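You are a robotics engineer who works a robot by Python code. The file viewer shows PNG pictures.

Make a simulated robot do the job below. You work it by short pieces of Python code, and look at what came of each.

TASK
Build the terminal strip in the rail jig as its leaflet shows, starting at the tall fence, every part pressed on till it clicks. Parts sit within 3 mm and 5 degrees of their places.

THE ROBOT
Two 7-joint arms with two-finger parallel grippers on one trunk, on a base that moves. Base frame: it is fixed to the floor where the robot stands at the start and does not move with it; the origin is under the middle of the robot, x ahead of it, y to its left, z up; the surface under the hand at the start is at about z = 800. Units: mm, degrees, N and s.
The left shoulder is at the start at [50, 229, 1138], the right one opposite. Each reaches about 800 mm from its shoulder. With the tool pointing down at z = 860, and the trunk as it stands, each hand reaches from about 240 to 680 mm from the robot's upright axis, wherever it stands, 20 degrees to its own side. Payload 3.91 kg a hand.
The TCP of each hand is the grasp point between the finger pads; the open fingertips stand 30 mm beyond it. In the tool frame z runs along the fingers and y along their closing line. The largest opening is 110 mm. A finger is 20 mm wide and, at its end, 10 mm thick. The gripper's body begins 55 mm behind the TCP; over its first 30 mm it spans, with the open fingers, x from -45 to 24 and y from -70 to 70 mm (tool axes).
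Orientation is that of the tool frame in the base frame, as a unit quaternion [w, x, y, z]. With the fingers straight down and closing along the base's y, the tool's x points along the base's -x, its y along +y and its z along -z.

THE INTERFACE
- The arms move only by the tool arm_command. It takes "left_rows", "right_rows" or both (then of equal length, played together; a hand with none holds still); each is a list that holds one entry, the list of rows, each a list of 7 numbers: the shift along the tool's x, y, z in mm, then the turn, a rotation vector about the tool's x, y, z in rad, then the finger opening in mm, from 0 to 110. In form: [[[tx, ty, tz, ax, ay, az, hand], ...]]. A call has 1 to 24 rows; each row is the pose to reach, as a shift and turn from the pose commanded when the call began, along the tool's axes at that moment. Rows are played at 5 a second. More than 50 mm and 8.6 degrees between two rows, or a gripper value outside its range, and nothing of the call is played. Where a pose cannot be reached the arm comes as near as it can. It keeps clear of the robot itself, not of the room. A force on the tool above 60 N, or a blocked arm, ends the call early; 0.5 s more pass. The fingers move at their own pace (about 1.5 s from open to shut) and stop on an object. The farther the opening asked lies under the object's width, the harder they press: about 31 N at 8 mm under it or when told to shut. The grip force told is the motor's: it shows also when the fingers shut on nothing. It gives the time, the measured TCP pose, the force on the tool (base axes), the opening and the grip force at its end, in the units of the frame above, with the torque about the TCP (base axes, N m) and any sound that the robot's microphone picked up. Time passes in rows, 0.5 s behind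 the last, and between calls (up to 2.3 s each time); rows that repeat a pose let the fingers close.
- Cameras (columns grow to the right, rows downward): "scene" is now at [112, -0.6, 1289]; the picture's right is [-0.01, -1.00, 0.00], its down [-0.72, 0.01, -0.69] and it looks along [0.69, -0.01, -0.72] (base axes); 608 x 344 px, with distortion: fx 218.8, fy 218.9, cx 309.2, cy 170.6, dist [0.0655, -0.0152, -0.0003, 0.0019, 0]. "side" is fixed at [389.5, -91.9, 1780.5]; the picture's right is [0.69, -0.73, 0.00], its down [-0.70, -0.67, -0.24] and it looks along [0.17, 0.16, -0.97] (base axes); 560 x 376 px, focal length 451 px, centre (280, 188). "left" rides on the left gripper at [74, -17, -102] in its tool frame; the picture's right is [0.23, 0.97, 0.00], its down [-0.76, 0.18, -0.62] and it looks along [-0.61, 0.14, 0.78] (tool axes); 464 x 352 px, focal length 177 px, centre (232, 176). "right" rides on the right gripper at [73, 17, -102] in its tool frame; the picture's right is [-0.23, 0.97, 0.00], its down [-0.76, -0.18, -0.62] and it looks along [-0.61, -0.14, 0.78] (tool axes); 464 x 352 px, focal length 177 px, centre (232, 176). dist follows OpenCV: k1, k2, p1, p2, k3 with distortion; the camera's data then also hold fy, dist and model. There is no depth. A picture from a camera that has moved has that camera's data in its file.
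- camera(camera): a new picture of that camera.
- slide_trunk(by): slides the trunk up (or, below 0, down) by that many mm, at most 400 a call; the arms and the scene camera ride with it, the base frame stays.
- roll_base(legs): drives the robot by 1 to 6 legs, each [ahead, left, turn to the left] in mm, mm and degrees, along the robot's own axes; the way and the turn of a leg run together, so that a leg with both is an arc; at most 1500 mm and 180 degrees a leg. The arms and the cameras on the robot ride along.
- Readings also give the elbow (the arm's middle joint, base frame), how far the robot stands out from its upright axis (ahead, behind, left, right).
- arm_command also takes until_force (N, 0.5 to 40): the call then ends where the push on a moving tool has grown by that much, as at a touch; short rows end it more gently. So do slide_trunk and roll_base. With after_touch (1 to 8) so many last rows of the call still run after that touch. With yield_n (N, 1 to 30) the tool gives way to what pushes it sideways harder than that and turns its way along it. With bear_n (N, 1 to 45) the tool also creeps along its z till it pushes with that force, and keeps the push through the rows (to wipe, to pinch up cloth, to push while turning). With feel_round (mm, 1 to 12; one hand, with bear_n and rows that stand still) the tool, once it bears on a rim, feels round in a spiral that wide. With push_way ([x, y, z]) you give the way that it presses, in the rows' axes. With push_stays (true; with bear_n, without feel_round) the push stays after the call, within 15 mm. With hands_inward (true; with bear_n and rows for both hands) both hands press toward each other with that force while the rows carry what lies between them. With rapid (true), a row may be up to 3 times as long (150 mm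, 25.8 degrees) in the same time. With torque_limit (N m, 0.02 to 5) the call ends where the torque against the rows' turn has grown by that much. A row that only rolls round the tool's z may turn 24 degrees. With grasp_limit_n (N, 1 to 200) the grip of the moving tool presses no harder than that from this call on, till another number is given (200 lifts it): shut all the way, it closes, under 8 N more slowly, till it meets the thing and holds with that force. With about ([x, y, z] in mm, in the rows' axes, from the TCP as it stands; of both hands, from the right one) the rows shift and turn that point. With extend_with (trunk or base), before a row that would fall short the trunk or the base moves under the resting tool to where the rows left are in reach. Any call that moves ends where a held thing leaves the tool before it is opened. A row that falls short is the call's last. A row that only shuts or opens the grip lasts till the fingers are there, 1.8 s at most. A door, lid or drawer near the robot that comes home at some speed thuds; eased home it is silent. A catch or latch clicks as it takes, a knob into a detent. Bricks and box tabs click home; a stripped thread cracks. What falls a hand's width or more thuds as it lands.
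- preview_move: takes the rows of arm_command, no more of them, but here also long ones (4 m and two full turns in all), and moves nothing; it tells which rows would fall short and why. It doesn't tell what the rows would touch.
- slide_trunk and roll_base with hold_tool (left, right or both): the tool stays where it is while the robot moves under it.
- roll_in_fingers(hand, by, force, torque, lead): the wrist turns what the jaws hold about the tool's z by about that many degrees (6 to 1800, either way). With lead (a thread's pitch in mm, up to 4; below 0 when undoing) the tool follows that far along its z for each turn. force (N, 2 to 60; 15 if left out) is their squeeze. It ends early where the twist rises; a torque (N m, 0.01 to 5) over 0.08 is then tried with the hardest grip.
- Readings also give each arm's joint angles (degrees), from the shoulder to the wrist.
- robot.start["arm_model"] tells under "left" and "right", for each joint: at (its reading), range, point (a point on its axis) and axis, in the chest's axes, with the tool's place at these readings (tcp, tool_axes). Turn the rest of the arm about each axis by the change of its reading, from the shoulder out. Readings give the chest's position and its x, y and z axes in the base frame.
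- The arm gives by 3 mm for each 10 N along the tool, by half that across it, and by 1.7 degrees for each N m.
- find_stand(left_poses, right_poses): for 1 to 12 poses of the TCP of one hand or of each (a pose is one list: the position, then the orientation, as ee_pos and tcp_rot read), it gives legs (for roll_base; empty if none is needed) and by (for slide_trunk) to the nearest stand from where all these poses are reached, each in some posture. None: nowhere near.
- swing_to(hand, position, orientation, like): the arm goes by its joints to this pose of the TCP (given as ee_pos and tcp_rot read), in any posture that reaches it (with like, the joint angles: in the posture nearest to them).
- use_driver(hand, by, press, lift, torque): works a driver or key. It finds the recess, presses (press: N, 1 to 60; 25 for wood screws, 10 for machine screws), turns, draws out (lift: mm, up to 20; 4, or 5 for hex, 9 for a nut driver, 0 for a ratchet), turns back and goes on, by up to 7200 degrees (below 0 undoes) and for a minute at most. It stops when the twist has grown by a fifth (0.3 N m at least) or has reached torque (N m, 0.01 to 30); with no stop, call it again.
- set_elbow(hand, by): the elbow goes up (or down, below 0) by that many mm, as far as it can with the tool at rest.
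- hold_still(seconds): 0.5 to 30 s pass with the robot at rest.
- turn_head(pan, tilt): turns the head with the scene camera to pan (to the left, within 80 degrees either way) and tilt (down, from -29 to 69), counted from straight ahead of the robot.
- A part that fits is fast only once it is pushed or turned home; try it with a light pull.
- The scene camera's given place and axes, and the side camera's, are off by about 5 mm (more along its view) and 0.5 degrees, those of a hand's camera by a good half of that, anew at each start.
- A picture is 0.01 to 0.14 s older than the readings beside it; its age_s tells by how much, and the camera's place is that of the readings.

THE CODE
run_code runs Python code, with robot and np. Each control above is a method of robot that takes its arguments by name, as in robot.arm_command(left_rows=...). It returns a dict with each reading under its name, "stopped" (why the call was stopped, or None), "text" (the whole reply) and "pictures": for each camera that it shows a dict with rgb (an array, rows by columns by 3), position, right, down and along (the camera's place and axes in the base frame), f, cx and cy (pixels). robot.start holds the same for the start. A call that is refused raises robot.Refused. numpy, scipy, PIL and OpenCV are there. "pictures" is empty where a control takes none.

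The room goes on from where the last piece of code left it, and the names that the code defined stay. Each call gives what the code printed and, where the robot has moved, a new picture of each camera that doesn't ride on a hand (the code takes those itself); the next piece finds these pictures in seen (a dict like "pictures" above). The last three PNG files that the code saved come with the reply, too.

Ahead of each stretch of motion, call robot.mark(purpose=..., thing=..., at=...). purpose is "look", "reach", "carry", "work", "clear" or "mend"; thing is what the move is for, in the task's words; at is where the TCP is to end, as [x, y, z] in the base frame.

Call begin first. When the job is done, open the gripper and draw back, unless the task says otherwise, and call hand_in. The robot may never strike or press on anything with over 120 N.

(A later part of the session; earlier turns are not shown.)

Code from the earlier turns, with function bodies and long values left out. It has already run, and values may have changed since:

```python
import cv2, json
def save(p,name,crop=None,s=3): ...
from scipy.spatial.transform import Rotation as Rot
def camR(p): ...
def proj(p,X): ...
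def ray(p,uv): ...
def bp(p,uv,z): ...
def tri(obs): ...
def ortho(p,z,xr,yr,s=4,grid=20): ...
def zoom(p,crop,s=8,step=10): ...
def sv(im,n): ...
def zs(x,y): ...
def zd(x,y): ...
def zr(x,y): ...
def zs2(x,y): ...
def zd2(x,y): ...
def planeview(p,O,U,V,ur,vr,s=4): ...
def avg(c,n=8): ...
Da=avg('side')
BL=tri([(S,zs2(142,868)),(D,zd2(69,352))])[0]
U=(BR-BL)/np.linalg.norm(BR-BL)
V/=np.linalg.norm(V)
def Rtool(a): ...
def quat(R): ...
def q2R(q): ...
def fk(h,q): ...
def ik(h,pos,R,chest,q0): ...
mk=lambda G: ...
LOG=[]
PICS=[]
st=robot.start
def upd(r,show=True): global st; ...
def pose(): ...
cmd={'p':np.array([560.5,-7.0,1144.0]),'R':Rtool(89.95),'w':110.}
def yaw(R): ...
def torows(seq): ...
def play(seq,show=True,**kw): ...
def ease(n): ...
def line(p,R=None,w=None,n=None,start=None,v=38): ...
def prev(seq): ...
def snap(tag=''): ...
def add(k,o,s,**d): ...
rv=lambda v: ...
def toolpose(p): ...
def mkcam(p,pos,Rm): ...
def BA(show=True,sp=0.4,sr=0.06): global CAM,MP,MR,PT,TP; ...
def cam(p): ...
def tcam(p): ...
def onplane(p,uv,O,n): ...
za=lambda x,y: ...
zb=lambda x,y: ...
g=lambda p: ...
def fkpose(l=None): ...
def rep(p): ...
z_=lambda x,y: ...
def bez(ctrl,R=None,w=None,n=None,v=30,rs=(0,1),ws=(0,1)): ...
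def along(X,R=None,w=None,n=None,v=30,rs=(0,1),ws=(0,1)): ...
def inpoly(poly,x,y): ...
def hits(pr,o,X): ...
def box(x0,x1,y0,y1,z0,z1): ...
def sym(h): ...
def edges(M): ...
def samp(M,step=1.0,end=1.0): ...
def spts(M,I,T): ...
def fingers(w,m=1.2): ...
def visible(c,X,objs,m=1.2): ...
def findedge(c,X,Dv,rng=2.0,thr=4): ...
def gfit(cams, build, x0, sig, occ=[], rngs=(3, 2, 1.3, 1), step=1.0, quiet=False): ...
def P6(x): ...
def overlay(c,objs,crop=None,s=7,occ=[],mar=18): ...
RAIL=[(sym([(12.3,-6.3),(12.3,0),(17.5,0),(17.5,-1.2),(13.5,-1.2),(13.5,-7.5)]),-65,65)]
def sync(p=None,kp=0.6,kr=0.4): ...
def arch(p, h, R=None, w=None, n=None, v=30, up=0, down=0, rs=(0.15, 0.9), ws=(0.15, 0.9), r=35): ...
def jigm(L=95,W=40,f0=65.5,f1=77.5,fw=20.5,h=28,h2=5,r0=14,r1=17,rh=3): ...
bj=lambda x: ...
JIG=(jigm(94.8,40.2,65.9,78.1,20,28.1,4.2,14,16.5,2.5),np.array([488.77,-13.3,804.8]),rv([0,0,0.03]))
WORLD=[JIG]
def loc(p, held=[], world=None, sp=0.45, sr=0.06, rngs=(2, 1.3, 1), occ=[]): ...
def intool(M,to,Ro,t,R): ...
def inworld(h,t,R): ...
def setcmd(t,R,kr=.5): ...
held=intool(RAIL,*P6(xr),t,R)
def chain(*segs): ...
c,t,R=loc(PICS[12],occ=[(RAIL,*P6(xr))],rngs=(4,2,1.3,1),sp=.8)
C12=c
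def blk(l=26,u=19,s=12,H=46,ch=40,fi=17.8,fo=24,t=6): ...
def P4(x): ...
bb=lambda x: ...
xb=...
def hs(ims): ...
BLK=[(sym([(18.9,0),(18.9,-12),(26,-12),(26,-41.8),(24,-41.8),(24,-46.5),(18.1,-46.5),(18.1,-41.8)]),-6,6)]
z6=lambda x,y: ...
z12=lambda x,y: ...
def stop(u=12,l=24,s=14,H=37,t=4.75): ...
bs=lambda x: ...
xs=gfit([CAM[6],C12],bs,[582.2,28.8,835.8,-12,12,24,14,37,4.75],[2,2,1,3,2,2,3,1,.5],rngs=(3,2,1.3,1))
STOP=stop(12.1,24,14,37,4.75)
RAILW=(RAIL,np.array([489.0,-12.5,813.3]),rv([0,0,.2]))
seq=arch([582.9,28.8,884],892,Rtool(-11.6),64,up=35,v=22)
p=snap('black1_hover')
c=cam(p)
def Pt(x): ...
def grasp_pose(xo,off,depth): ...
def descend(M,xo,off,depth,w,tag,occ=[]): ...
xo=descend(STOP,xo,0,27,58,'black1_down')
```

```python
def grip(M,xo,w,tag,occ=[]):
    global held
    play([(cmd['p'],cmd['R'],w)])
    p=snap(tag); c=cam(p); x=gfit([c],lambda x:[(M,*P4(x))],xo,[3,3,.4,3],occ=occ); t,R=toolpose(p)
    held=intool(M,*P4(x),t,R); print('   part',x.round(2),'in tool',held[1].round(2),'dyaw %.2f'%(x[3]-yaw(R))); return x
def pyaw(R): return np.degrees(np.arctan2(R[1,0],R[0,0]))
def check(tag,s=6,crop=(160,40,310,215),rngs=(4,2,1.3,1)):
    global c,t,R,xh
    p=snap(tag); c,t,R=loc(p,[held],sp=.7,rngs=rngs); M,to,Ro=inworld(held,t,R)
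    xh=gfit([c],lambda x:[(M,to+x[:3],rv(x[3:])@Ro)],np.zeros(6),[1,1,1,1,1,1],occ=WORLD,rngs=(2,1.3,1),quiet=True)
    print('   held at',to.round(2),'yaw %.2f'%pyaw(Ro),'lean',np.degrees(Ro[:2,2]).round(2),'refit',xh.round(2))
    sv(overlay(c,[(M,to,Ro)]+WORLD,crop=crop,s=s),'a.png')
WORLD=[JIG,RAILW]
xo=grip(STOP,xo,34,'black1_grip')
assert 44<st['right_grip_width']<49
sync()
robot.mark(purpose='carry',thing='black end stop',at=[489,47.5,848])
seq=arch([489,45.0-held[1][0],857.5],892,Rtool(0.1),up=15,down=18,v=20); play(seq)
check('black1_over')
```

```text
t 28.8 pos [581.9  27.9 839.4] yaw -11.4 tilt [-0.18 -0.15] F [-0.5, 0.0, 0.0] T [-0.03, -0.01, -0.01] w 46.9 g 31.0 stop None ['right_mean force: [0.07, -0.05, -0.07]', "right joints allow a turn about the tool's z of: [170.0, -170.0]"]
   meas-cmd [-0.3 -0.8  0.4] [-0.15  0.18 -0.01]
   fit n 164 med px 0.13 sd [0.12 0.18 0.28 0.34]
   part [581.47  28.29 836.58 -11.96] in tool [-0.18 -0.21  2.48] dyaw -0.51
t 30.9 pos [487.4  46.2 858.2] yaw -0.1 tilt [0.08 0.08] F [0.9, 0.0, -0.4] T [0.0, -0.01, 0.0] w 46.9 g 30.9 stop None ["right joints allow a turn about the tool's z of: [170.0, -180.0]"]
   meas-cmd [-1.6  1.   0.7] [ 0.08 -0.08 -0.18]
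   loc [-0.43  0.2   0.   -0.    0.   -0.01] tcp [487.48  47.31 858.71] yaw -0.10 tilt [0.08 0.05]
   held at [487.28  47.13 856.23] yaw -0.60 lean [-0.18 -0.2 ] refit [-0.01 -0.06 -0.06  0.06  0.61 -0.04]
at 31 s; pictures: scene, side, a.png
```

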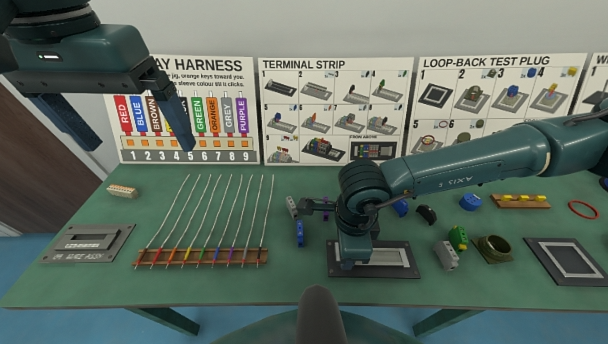

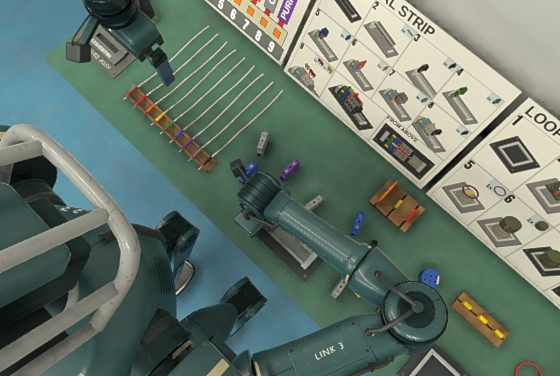

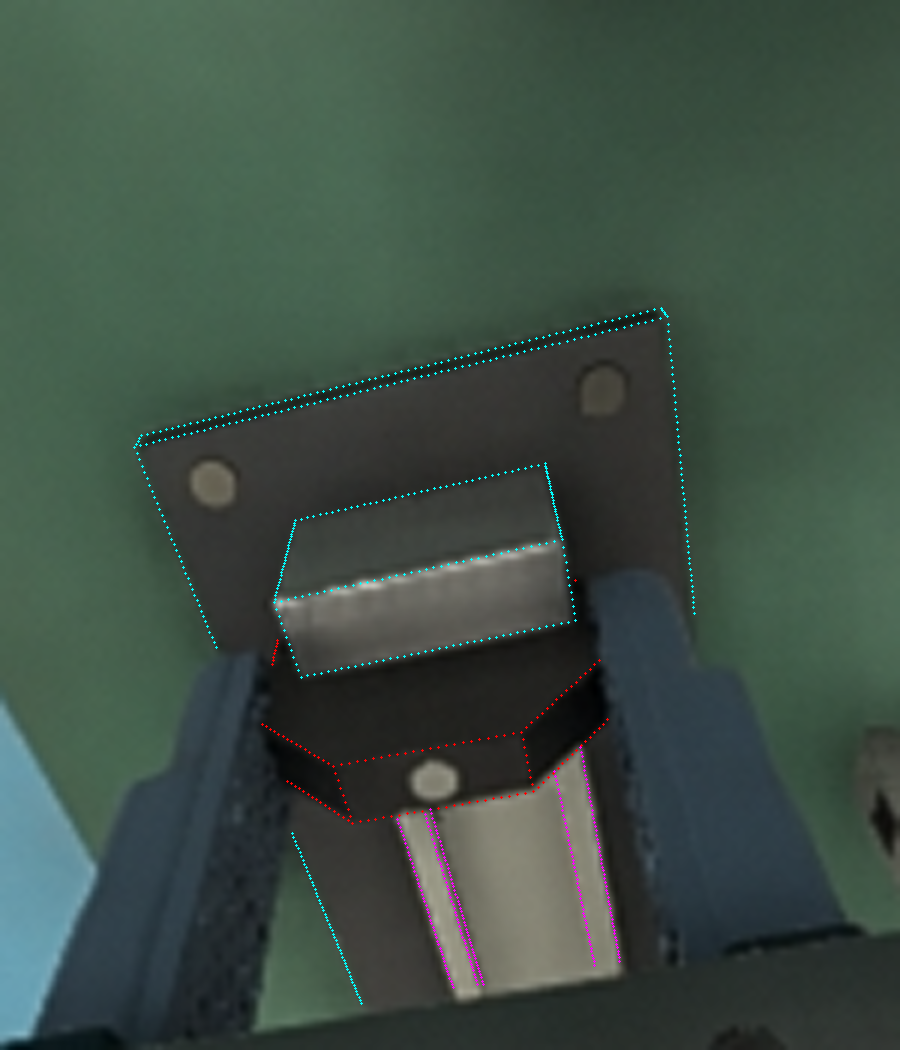

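```python
RAW={'p':np.array(t),'R':np.array(R)}
_play=play
def play(seq,show=True,**kw):
    row=np.array(torows(seq)[-1]); r=_play(seq,show,**kw)
    RAW['p']=RAW['p']+RAW['R']@row[:3]; RAW['R']=RAW['R']@Rot.from_rotvec(row[3:6]).as_matrix(); LOG[-1]['raw']=dict(RAW)
    if show: print('   meas-raw',(pose()[0]-RAW['p']).round(1))
    return r
def toolfor(pp,a=0.1):
    R=Rtool(a); return np.array(pp,float)-R@held[1],R
setcmd(t,R,1)
robot.mark(purpose='work',thing='black end stop',at=[488.9,47.5,848])
g,Rg=toolfor([488.75,47.3,852],0.2)
play(chain(dict(p=g,R=Rg,n=2),dict(p=g+[0,0,-9],n=4)))
check('black1_on')
```

```text
t 32.3 pos [490.   46.3 847.5] yaw 0.5 tilt [-0.08  0.08] F [-2.4, 0.0, 7.1] T [-0.13, 0.12, 0.0] w 46.9 g 31.0 stop None ["right joints allow a turn about the tool's z of: [170.0, -180.0]", 'heard: snap']
   meas-cmd [ 1.  -1.2  2. ] [0.08 0.08 0.29]
   meas-raw [ 1.  -1.2  2. ]
   loc [-0.68 -0.13  0.34 -0.    0.   -0.01] tcp [489.11  46.36 847.64] yaw 0.46 tilt [-0.08  0.01]
   held at [488.9   46.18 845.16] yaw -0.05 lean [-0.02 -0.16] refit [-0.04  0.11  0.04 -0.14  0.54  0.11]
at 32 s; pictures: scene, side, a.png
```

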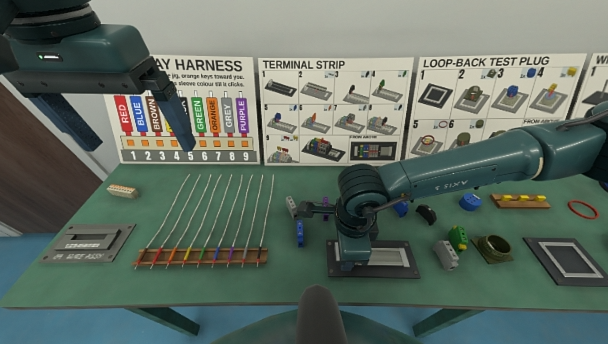

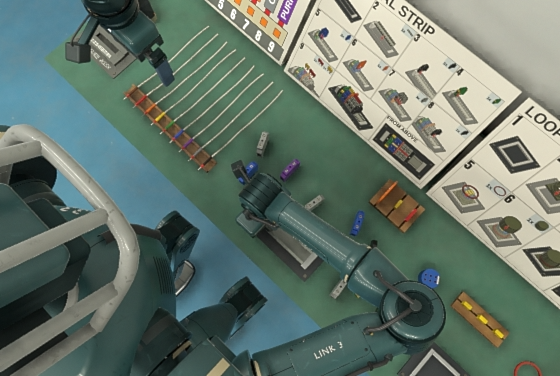

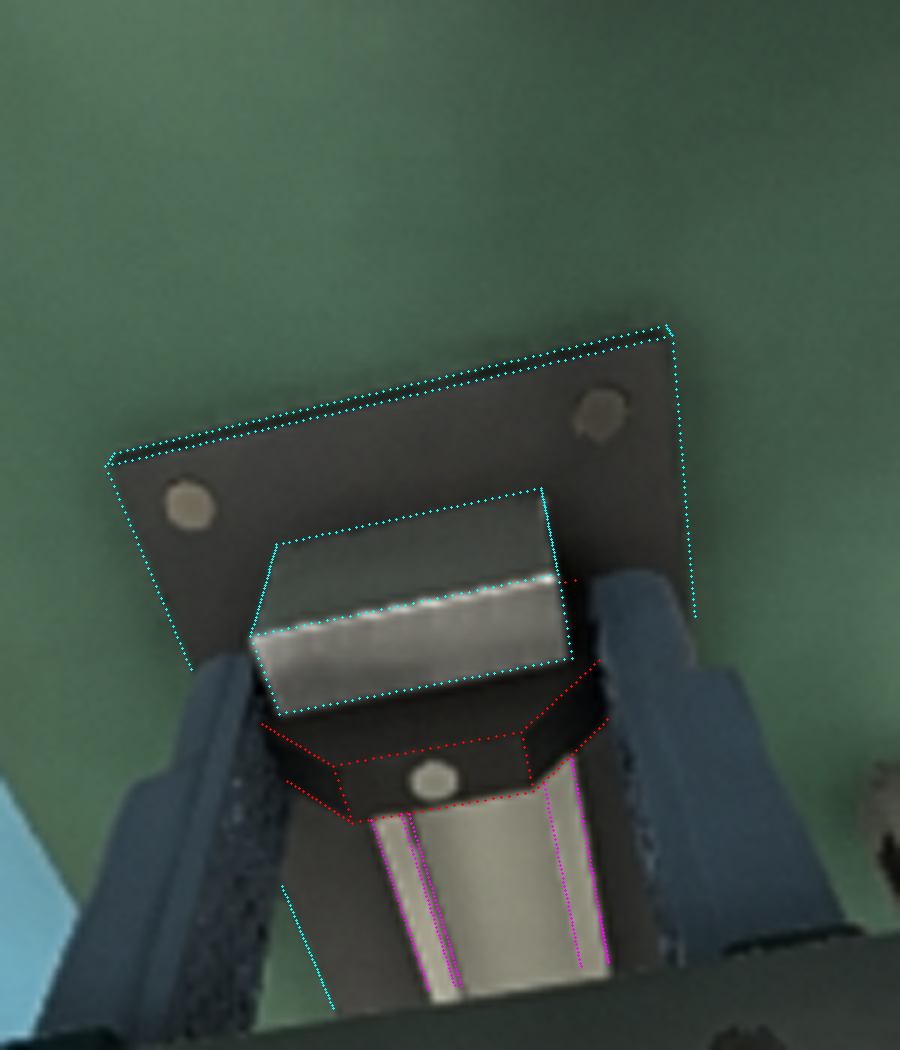

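```python
La=robot.camera(camera='left')['pictures']['left']
seatcmd=cmd['p'].copy()
play(line(cmd['p']+[-0.7,0,4.0],n=2))
check('black1_pull')
for k in (-2,-1):
    pp=PICS[k]; tt,RR=pp['loc']; cc=mkcam(pp,tt+RR@MP,MR@RR.T)
    print(gfit([cc],lambda x:[(RAIL,*P6(x))],[489,-12.5,813.8,0,0,0.2],[3,.05,3,.05,.05,3],occ=[JIG,inworld(held,tt,RR)],rngs=(1.5,1.3,1)).round(2))
Lb=robot.camera(camera='left')['pictures']['left']
def diff(a,b):
    A=a['rgb'].astype(float);B=b['rgb'].astype(float); B*=A.mean()/B.mean(); return {'rgb':np.clip(128+3*(B-A),0,255).astype(np.uint8)}
sv(hs([zoom(diff(PICS[-2],PICS[-1]),(160,70,310,215),6,1000),zoom(diff(La,Lb),(0,0,120,80),6,1000)]),'b.png')
```

```text
t 32.9 pos [490.   46.2 847.7] yaw 0.5 tilt [-0.24  0.08] F [-1.3, 0.2, -0.3] T [-0.02, 0.07, -0.01] w 46.9 g 31.1 stop None ["right joints allow a turn about the tool's z of: [170.0, -180.0]"]
   meas-cmd [ 1.7 -1.3 -1.8] [0.08 0.24 0.29]
   meas-raw [ 1.7 -1.3 -1.8]
   loc [-0.58 -0.07  0.28 -0.    0.   -0.01] tcp [489.15  46.34 847.79] yaw 0.45 tilt [-0.19  0.03]
   held at [488.94  46.15 845.31] yaw -0.05 lean [ 0.09 -0.18] refit [-0.03  0.15  0.1  -0.21  0.47  0.01]
   fit n 229 med px 0.22 sd [0.08 0.05 0.43 0.05 0.05 0.2 ]
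[488.9  -12.5  812.63   0.     0.    -0.34]
   fit n 229 med px 0.21 sd [0.08 0.05 0.43 0.05 0.05 0.2 ]
[488.9  -12.5  812.69  -0.     0.    -0.36]
at 33 s; pictures: scene, side, a.png, b.png
```

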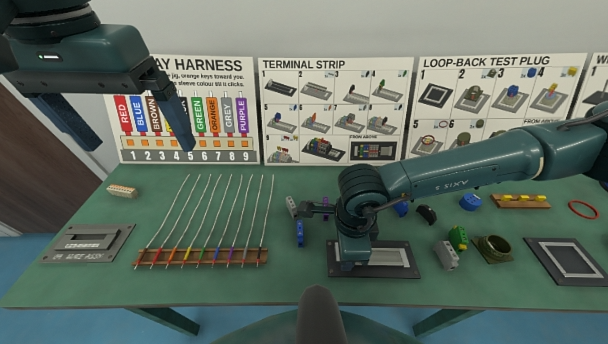

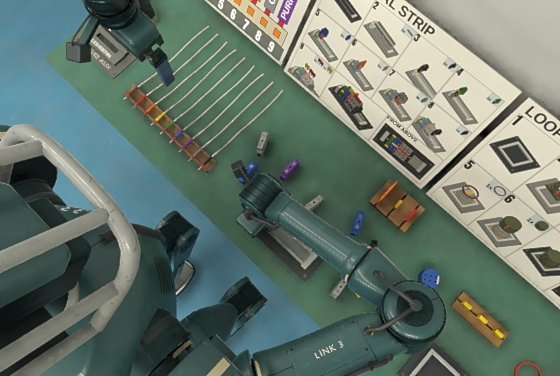

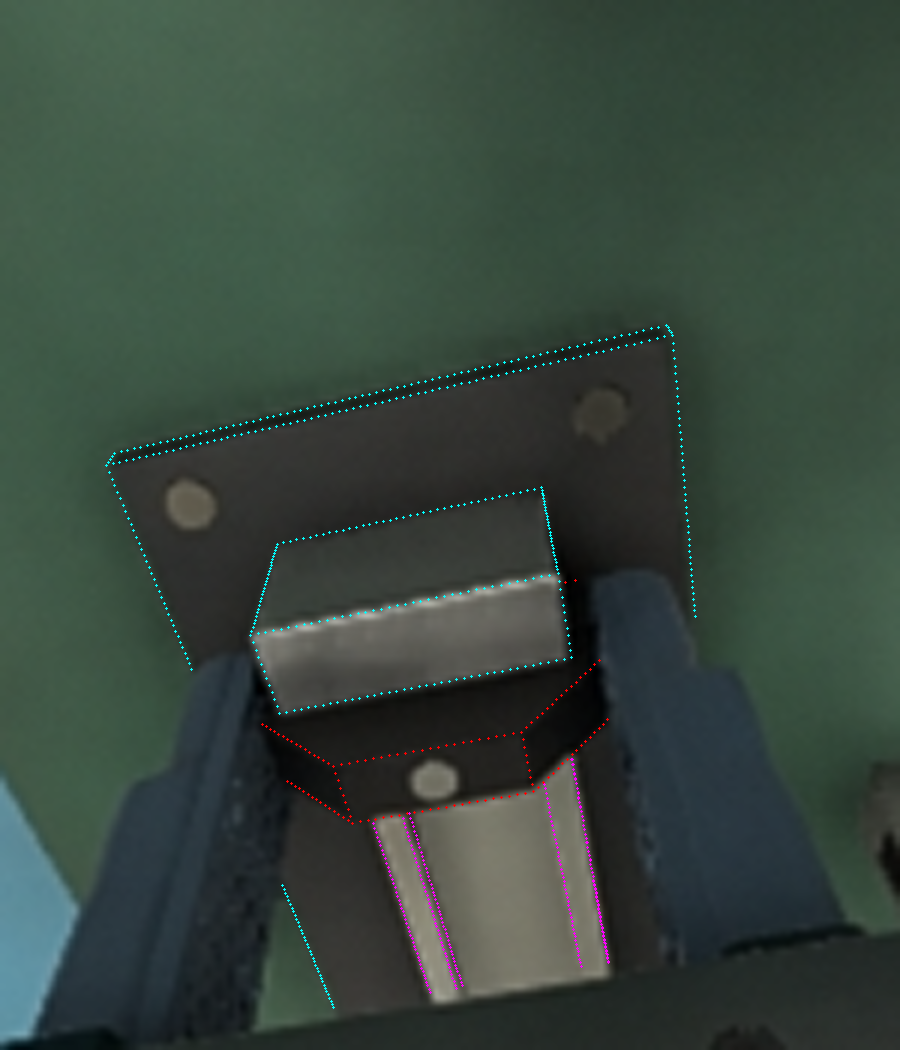

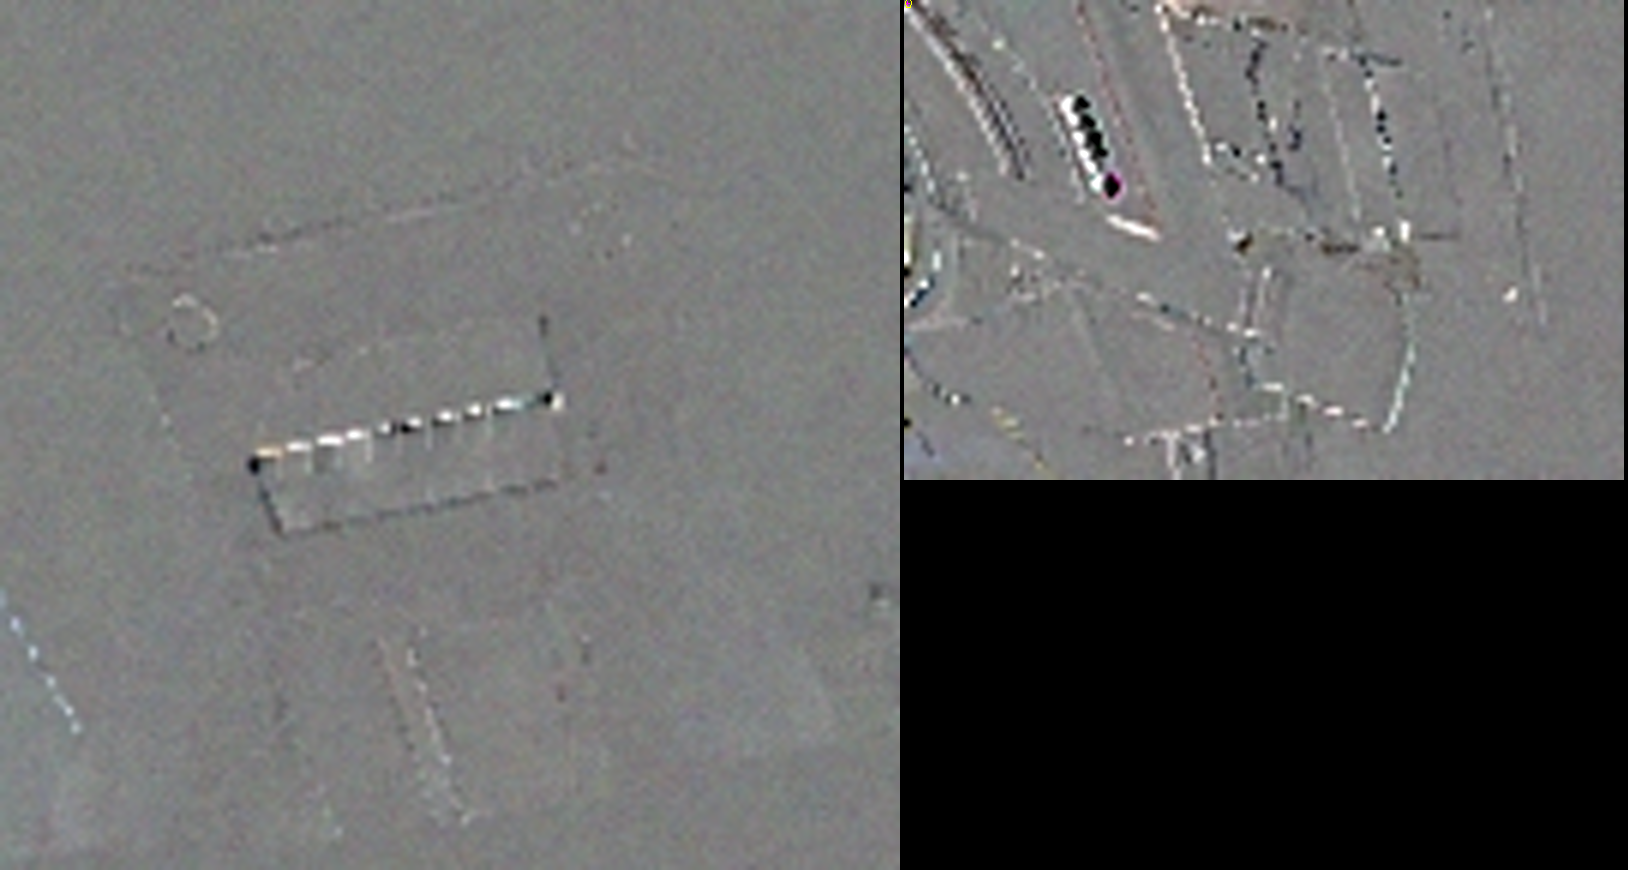

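```python
play(line(cmd['p']+[-0.3,0,2.0],n=1))
check('black1_pull2')
def camloc(pp):
    tt,RR=pp['loc']; return mkcam(pp,tt+RR@MP,MR@RR.T)
for k in (-2,-1):
    pp=PICS[k]
    print(gfit([camloc(pp)],lambda x:[(RAIL,*P6(x))],[489,-12.5,813.8,0,0,0.2],[3,.05,3,.05,.05,3],occ=[JIG,inworld(held,*pp['loc'])],rngs=(1.5,1.3,1)).round(2))
sv(zoom(diff(PICS[-2],PICS[-1]),(160,70,310,215),6,1000),'a.png')
```

```text
t 33.4 pos [490.   45.9 850.9] yaw 0.3 tilt [-0.    0.16] F [-0.5, 0.2, 0.0] T [0.04, 0.02, -0.01] w 46.9 g 30.3 stop None ["right joints allow a turn about the tool's z of: [170.0, -180.0]"]
   meas-cmd [ 2.  -1.6 -0.6] [0.16 0.   0.12]
   meas-raw [ 2.  -1.6 -0.6]
   loc [ 0.03 -0.13 -0.25 -0.   -0.    0.  ] tcp [489.16  46.44 850.56] yaw 0.38 tilt [-0.02  0.14]
   held at [488.95  46.26 848.08] yaw -0.12 lean [-0.08 -0.29] refit [-0.03  0.1   0.09 -0.02  0.59 -0.09]
   fit n 229 med px 0.21 sd [0.08 0.05 0.43 0.05 0.05 0.2 ]
[488.9  -12.5  812.69  -0.     0.    -0.36]
   fit n 230 med px 0.20 sd [0.08 0.05 0.42 0.05 0.05 0.2 ]
[488.96 -12.5  815.3    0.     0.    -0.35]
at 33 s; pictures: scene, side, a.png
```

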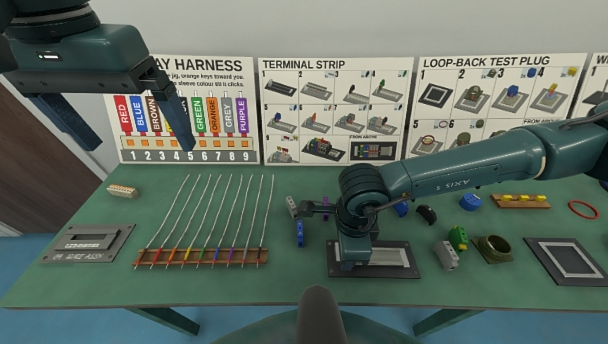

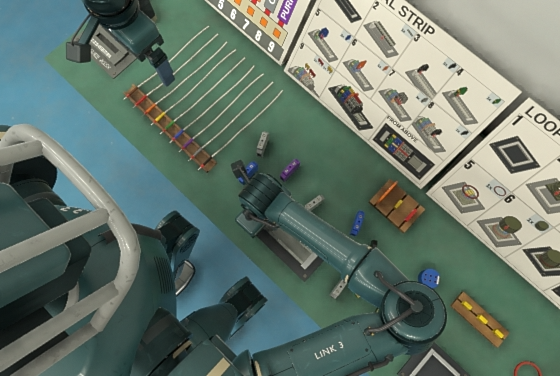

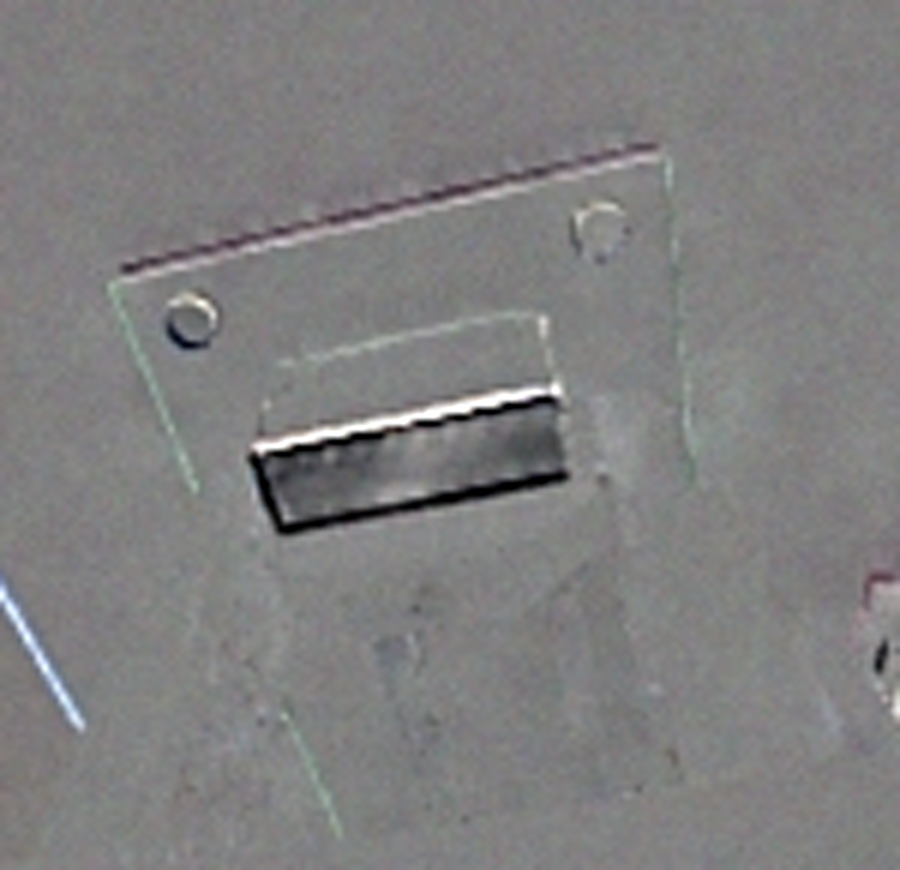

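```python
play(line(cmd['p']+[0,0,-4.5],n=2))
check('black1_set')
print(gfit([c],lambda x:[(RAIL,*P6(x))],[489,-12.5,813.3,0,0,0.2],[3,.05,3,.05,.05,3],occ=[JIG,inworld(held,t,R)],rngs=(1.5,1.3,1)).round(2))
sv(zoom(diff(PICS[-3],PICS[-1]),(160,70,310,215),6,1000),'a.png')
far=[CAM[0],CAM[1],CAM['S1'],CAM['D']]
EST={}
for n,M,z,a in [('green',BLK,845.9,-11),('grey3',BLK,845.9,7),('blue2',BLK,845.9,22),('blue1',BLK,845.9,3),('black2',STOP,836.3,27)]:
    EST[n]=gfit(far[:3],lambda x:[(M,*P4(x))],[*PT[n][:2],z,a],[1,1,.3,4],rngs=(1.5,1),quiet=True); print(n,EST[n].round(1))
EST['grey1']=xb[:4]; EST['grey2']=xb[4:8]
```

```text
t 34.0 pos [489.5  45.8 847.6] yaw 0.3 tilt [0. 0.] F [-1.0, -1.4, 3.1] T [-0.02, 0.07, 0.02] w 46.9 g 30.9 stop None ["right joints allow a turn about the tool's z of: [170.0, -180.0]"]
   meas-cmd [ 1.5 -1.7  0.6] [-0.   -0.    0.12]
   meas-raw [ 1.5 -1.7  0.6]
   loc [-0.27  0.4   0.17  0.    0.   -0.  ] tcp [489.04  46.38 847.6 ] yaw 0.37 tilt [ 0.02 -0.06]
   held at [488.83  46.2  845.12] yaw -0.14 lean [-0.12 -0.09] refit [-0.07  0.02 -0.1  -0.58  0.48 -0.11]
   fit n 231 med px 0.21 sd [0.08 0.05 0.42 0.05 0.05 0.2 ]
[488.81 -12.5  812.48  -0.     0.    -0.41]
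green [ 526.5 -208.2  846.3  -13.6]
grey3 [ 490.4 -167.1  846.     6.8]
blue2 [ 616.5 -106.2  846.2   22.2]
blue1 [535.8 141.8 845.6   4. ]
black2 [ 594.1 -168.6  836.5   25.8]
at 34 s; pictures: scene, side, a.png
```

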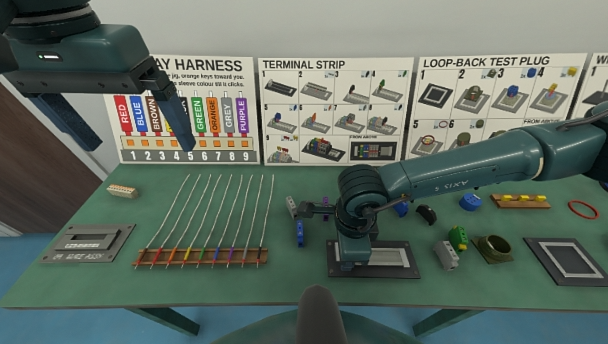

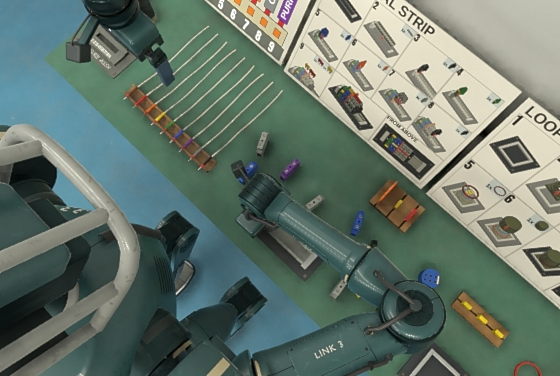

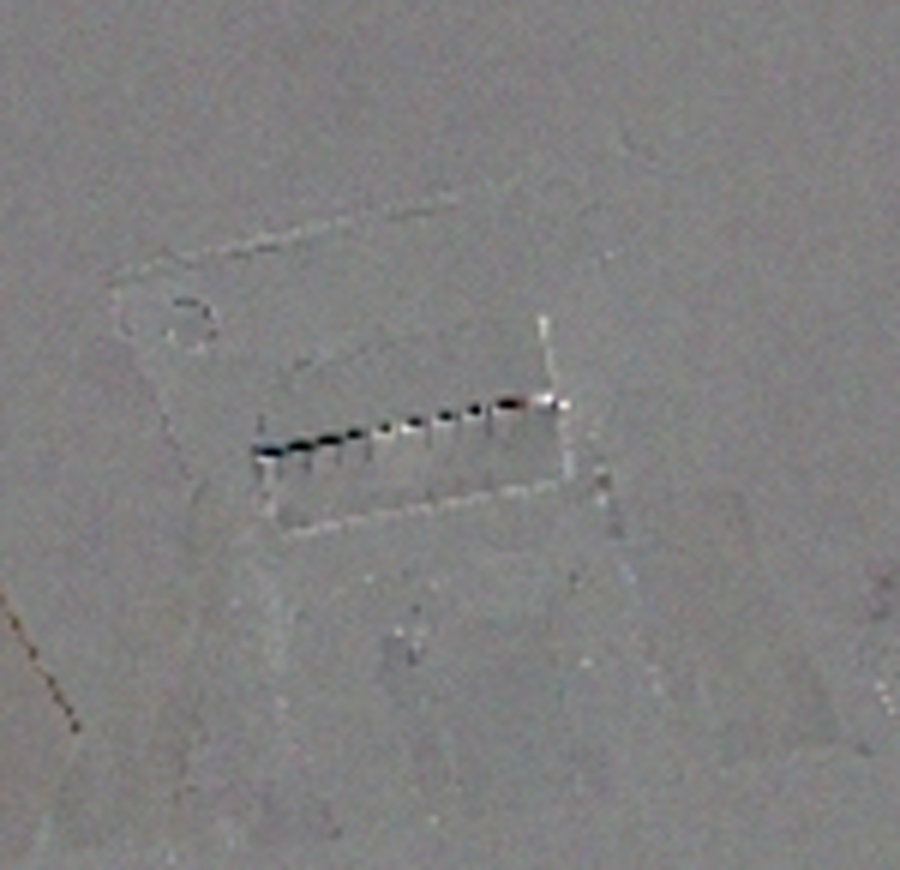

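```python
PLACED={'black1':(STOP,np.array([488.85,46.2,845.15]),rv([0,0,0]))}
RAILW=(RAIL,np.array([488.8,-12.5,813.0]),rv([0,0,-.1]))
def world(): 
    global WORLD
    WORLD=[JIG,RAILW]+list(PLACED.values())
world()
def leave_and_hover(old,name,M,xo,off,wopen,w,hz=892,h=900,a=None,occ=[],crop=(100,40,340,230)):
    robot.mark(purpose='clear',thing=old,at=[*map(float,cmd['p'][:2]),h])
    play([(cmd['p'],cmd['R'],wopen)],False)
    g,Rg=grasp_pose(xo,off,27)
    robot.mark(purpose='reach',thing=name,at=[*map(float,g)])
    seq=arch([g[0],g[1],hz],h,Rg,w,up=h-18-cmd['p'][2],v=27,n=8); play(seq)
    p=snap(name+'_hover'); c=cam(p)
    x=gfit([c],lambda x:[(M,*P4(x))],xo,[3,3,.4,3],occ=occ); print('   part',x.round(2))
    sv(overlay(c,[(M,*P4(x))],crop=crop,s=5),'a.png'); return x
sync(kp=.5)
xo=leave_and_hover('black end stop','green block',BLK,EST['green'],5.5,58,66)
```

```text
t 37.5 pos [ 524.9 -214.9  891.4] yaw -13.3 tilt [0.02 0.16] F [0.2, 0.3, -0.6] T [-0.01, 0.03, 0.0] w 66.9 g 0.0 stop None ["right joints allow a turn about the tool's z of: [200.0, -140.0]"]
   meas-cmd [-0.3 -1.3 -0.6] [ 0.16 -0.02  0.24]
   meas-raw [ 0.7 -2.  -0.3]
   fit n 251 med px 0.14 sd [0.08 0.13 0.29 0.24]
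   part [ 526.25 -208.39  845.93  -12.9 ]
at 37 s; pictures: scene, side, a.png
```

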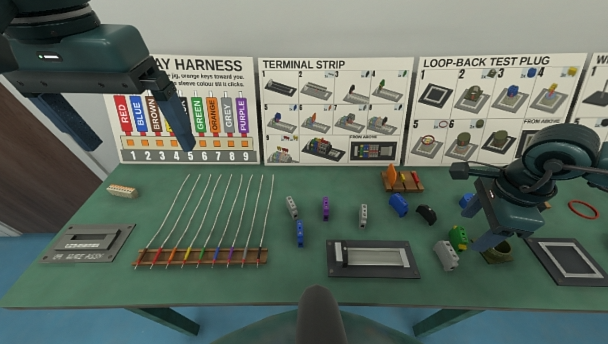

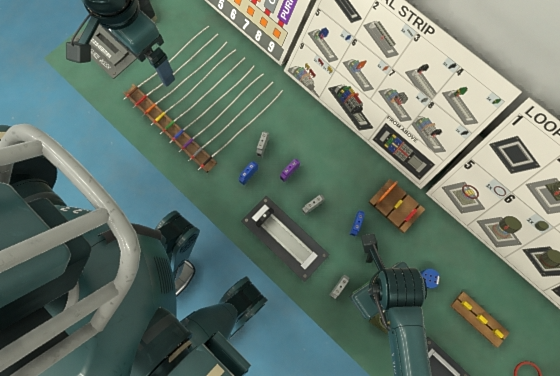

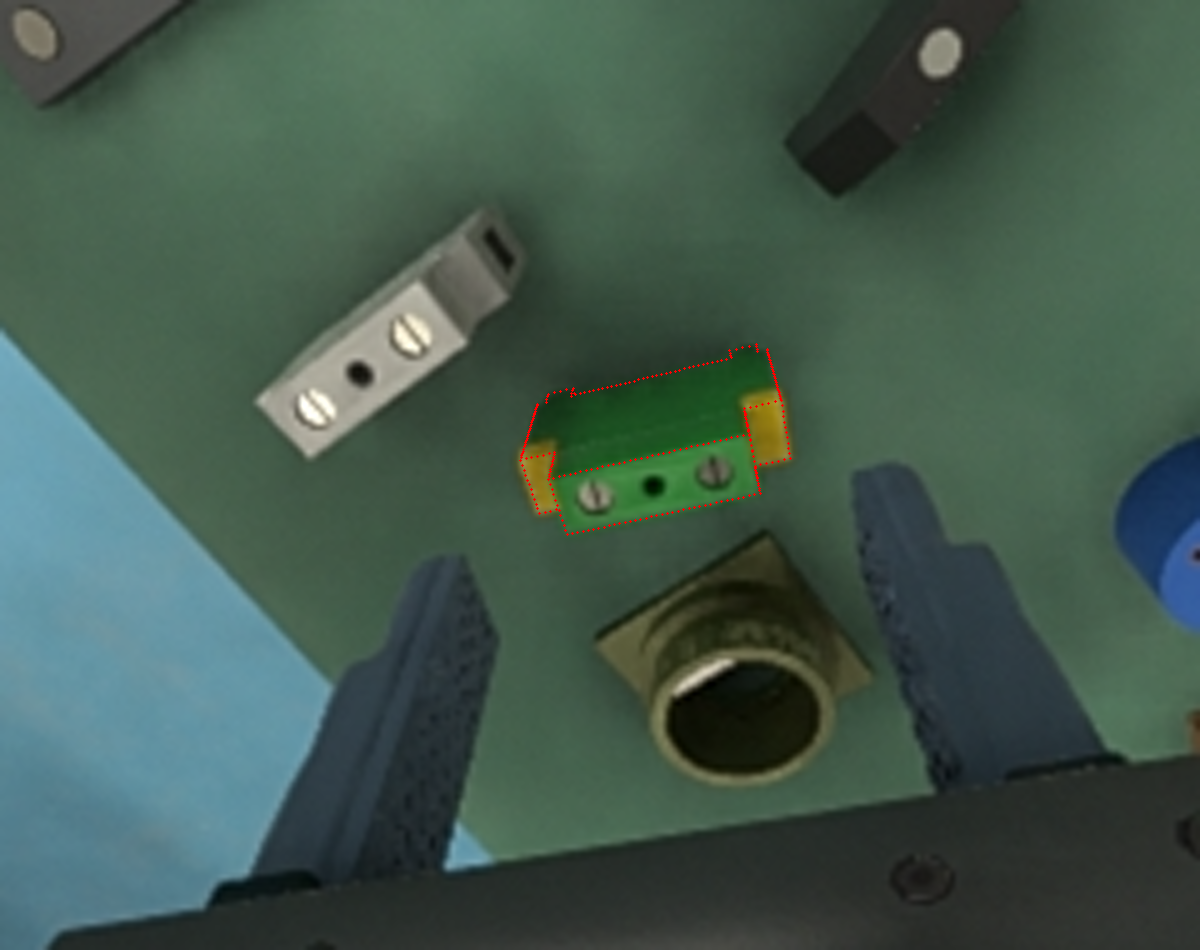

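```python
def homog(p,src,dst,s=8):
    H,_=cv2.findHomography(np.array(src,float),np.array(dst,float))
    a=np.arange(-100,100,1/s); b=np.arange(45,-45,-1/s); A,B=np.meshgrid(a,b)
    uv=cv2.perspectiveTransform(np.stack([A,B],-1).reshape(-1,1,2),H).reshape(*A.shape,2).astype(np.float32)-.5
    im=cv2.remap(p['rgb'],uv[...,0],uv[...,1],cv2.INTER_CUBIC)
    for k in range(-90,100,10): cv2.line(im,(int((k+100)*s),0),(int((k+100)*s),14),(255,0,0),1); cv2.putText(im,str(k),(int((k+100)*s)-12,28),0,.45,(255,0,0),1)
    return im
# side camera: corners of the drawn jig, from the earlier rectified view
pv=lambda x,y:proj(Da,BL+(260+x/8)*U+(110-y/8)*V)
i1=homog(Da,[(-95,40),(95,40),(95,-40),(-95,-40)],[pv(83,253),pv(1189,246),pv(1191,712),pv(80,724)])
# hand camera picture 2
zz=lambda x,y:np.array([345+x/11,160+y/11])
i2=homog(PICS[2],[(-95,-40),(-95,40),(95,40),(-87,-30),(-87,30),(87,30),(78,20),(-78,-20),(-78,20)],[zz(54,66),zz(822,290),zz(778,1072),zz(138,122),zz(698,292),zz(708,1005),zz(624,939),zz(219,193),zz(594,310)])
sv(np.vstack([i1,i2]),'a.png')
```

```text
at 37 s; pictures: a.png
```

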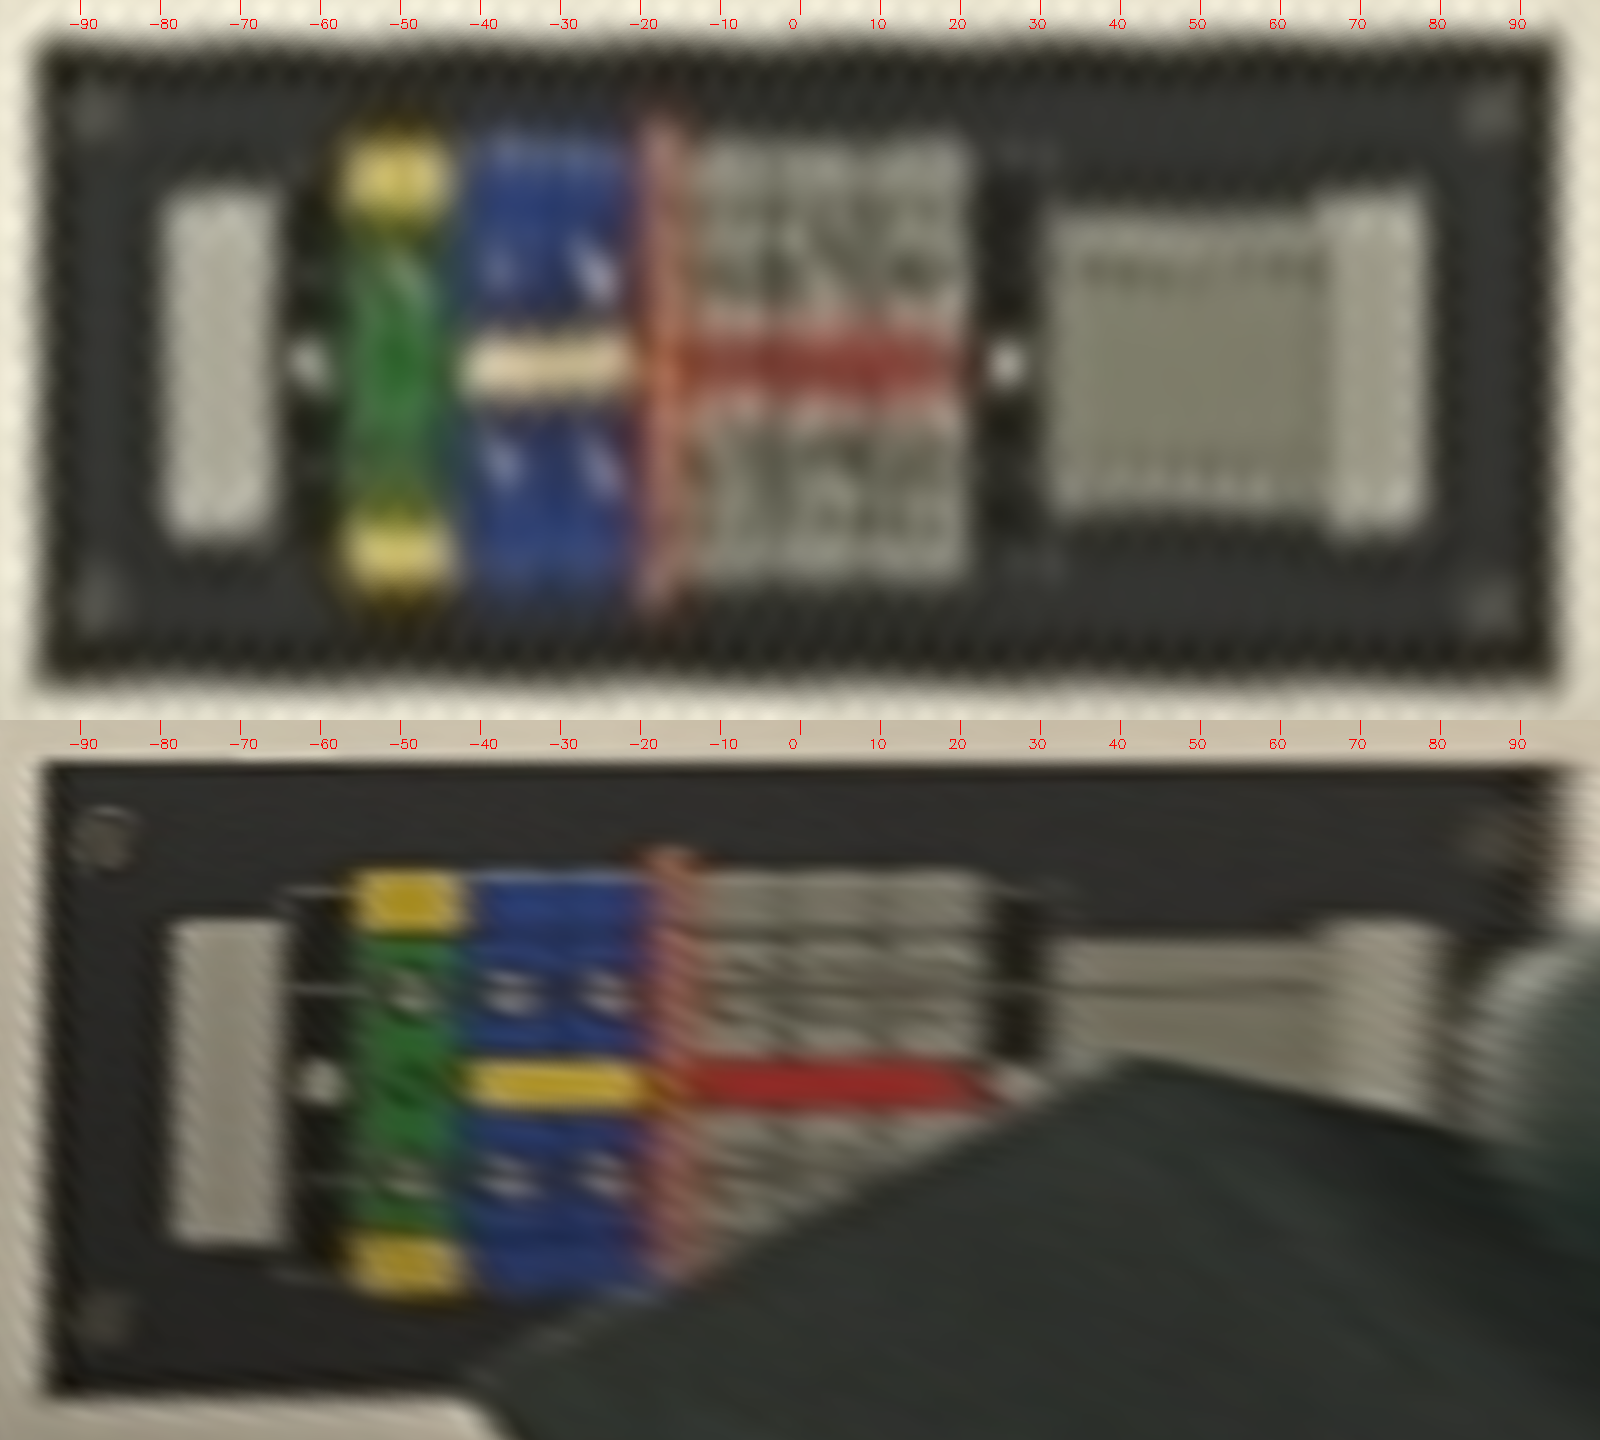

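```python
def descend(M,xo,off,depth,w,tag,occ=[]):
    sync(kp=.6,kr=.4); g,R=grasp_pose(xo,off,depth); play(line(g,R,w,n=5))
    p=snap(tag); c=cam(p); x=gfit([c],lambda x:[(M,*P4(x))],xo,[3,3,.4,3],occ=occ); t,R=toolpose(p); it=(x[:3]-t)@R
    print('   part',x.round(2),'in tool',it.round(2),'dyaw %.2f'%(x[3]-yaw(R))); sv(overlay(c,[(M,*P4(x))],crop=(170,90,310,215),s=5),'b.png')
    X,Dv=spts(M,*samp(M)); tt,RR=P4(x); X=X@RR.T+tt; v=visible(c,X,[(M,tt,RR)]+occ); u,n,wt=findedge(c,X[v],(Dv@RR.T)[v],1.0)
    ok=np.mean(wt>0); print('   edge support %.2f'%ok)
    assert ok>.45 and abs(it[0]-off)<1.6 and abs(it[1])<2.5 and abs(st['right_contact_force'][2])<3
    return x
def carry(name,y,ztop,h,gap=3.0,a=0.0,x=488.8):
    sync(kp=.5,kr=.3); g,Rg=toolfor([x,y-gap,ztop],a)
    robot.mark(purpose='carry',thing=name,at=[float(g[0]),float(g[1]+gap),float(g[2]-9)])
    seq=arch(g,h,Rg,up=max(5,h-25-cmd['p'][2]),down=max(5,h-14-g[2]),v=24,n=9); play(seq)
    check(name+'_over')
xo=descend(BLK,xo,5.5,27,62,'green_down')
xo=grip(BLK,xo,38,'green_grip'); assert 48<st['right_grip_width']<54
carry('green block',35.3,864,915)
```

```text
t 39.1 pos [ 526.5 -214.1  848.1] yaw -13.2 tilt [0.09 0.07] F [-0.5, 0.1, -0.4] T [-0.01, -0.01, -0.01] w 60.8 g 0.1 stop None ["right joints allow a turn about the tool's z of: [200.0, -140.0]"]
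   meas-cmd [ 1.5 -0.4 -0.8] [ 0.07 -0.09 -0.34]
   meas-raw [ 2.3 -1.6 -1. ]
   fit n 270 med px 0.13 sd [0.07 0.13 0.22 0.23]
   part [ 526.31 -208.22  845.69  -13.15] in tool [ 5.16 -0.85  2.42] dyaw 0.10
   edge support 0.99
t 39.6 pos [ 526.4 -214.1  848.1] yaw -12.7 tilt [0.02 0.16] F [-0.1, 0.6, -0.3] T [-0.01, -0.02, 0.0] w 51.0 g 30.8 stop None ['right_mean force: [0.06, 0.21, 0.21]', "right joints allow a turn about the tool's z of: [200.0, -140.0]"]
   meas-cmd [ 1.4 -0.4 -0.8] [ 0.16 -0.02  0.23]
   meas-raw [ 2.2 -1.6 -1. ]
   fit n 194 med px 0.12 sd [0.1  0.15 0.26 0.27]
   part [ 526.56 -209.4   845.65  -12.77] in tool [ 5.07 -0.2   2.54] dyaw -0.03
t 43.0 pos [490.3  26.  867. ] yaw 0.0 tilt [-0.32  0.16] F [-0.9, 0.0, -0.4] T [0.01, 0.02, 0.0] w 51.0 g 31.3 stop None ["right joints allow a turn about the tool's z of: [170.0, -170.0]"]
   meas-cmd [ 1.3 -1.2  0.5] [0.16 0.32 0.  ]
   meas-raw [ 1.6 -3.   0.2]
   loc [ 0.04  0.05  0.26 -0.    0.   -0.02] tcp [490.29  26.69 866.86] yaw -0.07 tilt [-0.3   0.15]
   held at [490.09  31.77 864.34] yaw -0.10 lean [ 0.3  -0.04] refit [-0.1  -0.45 -0.77 -1.01  0.47 -0.06]
at 43 s; pictures: scene, side, b.png, a.png
```

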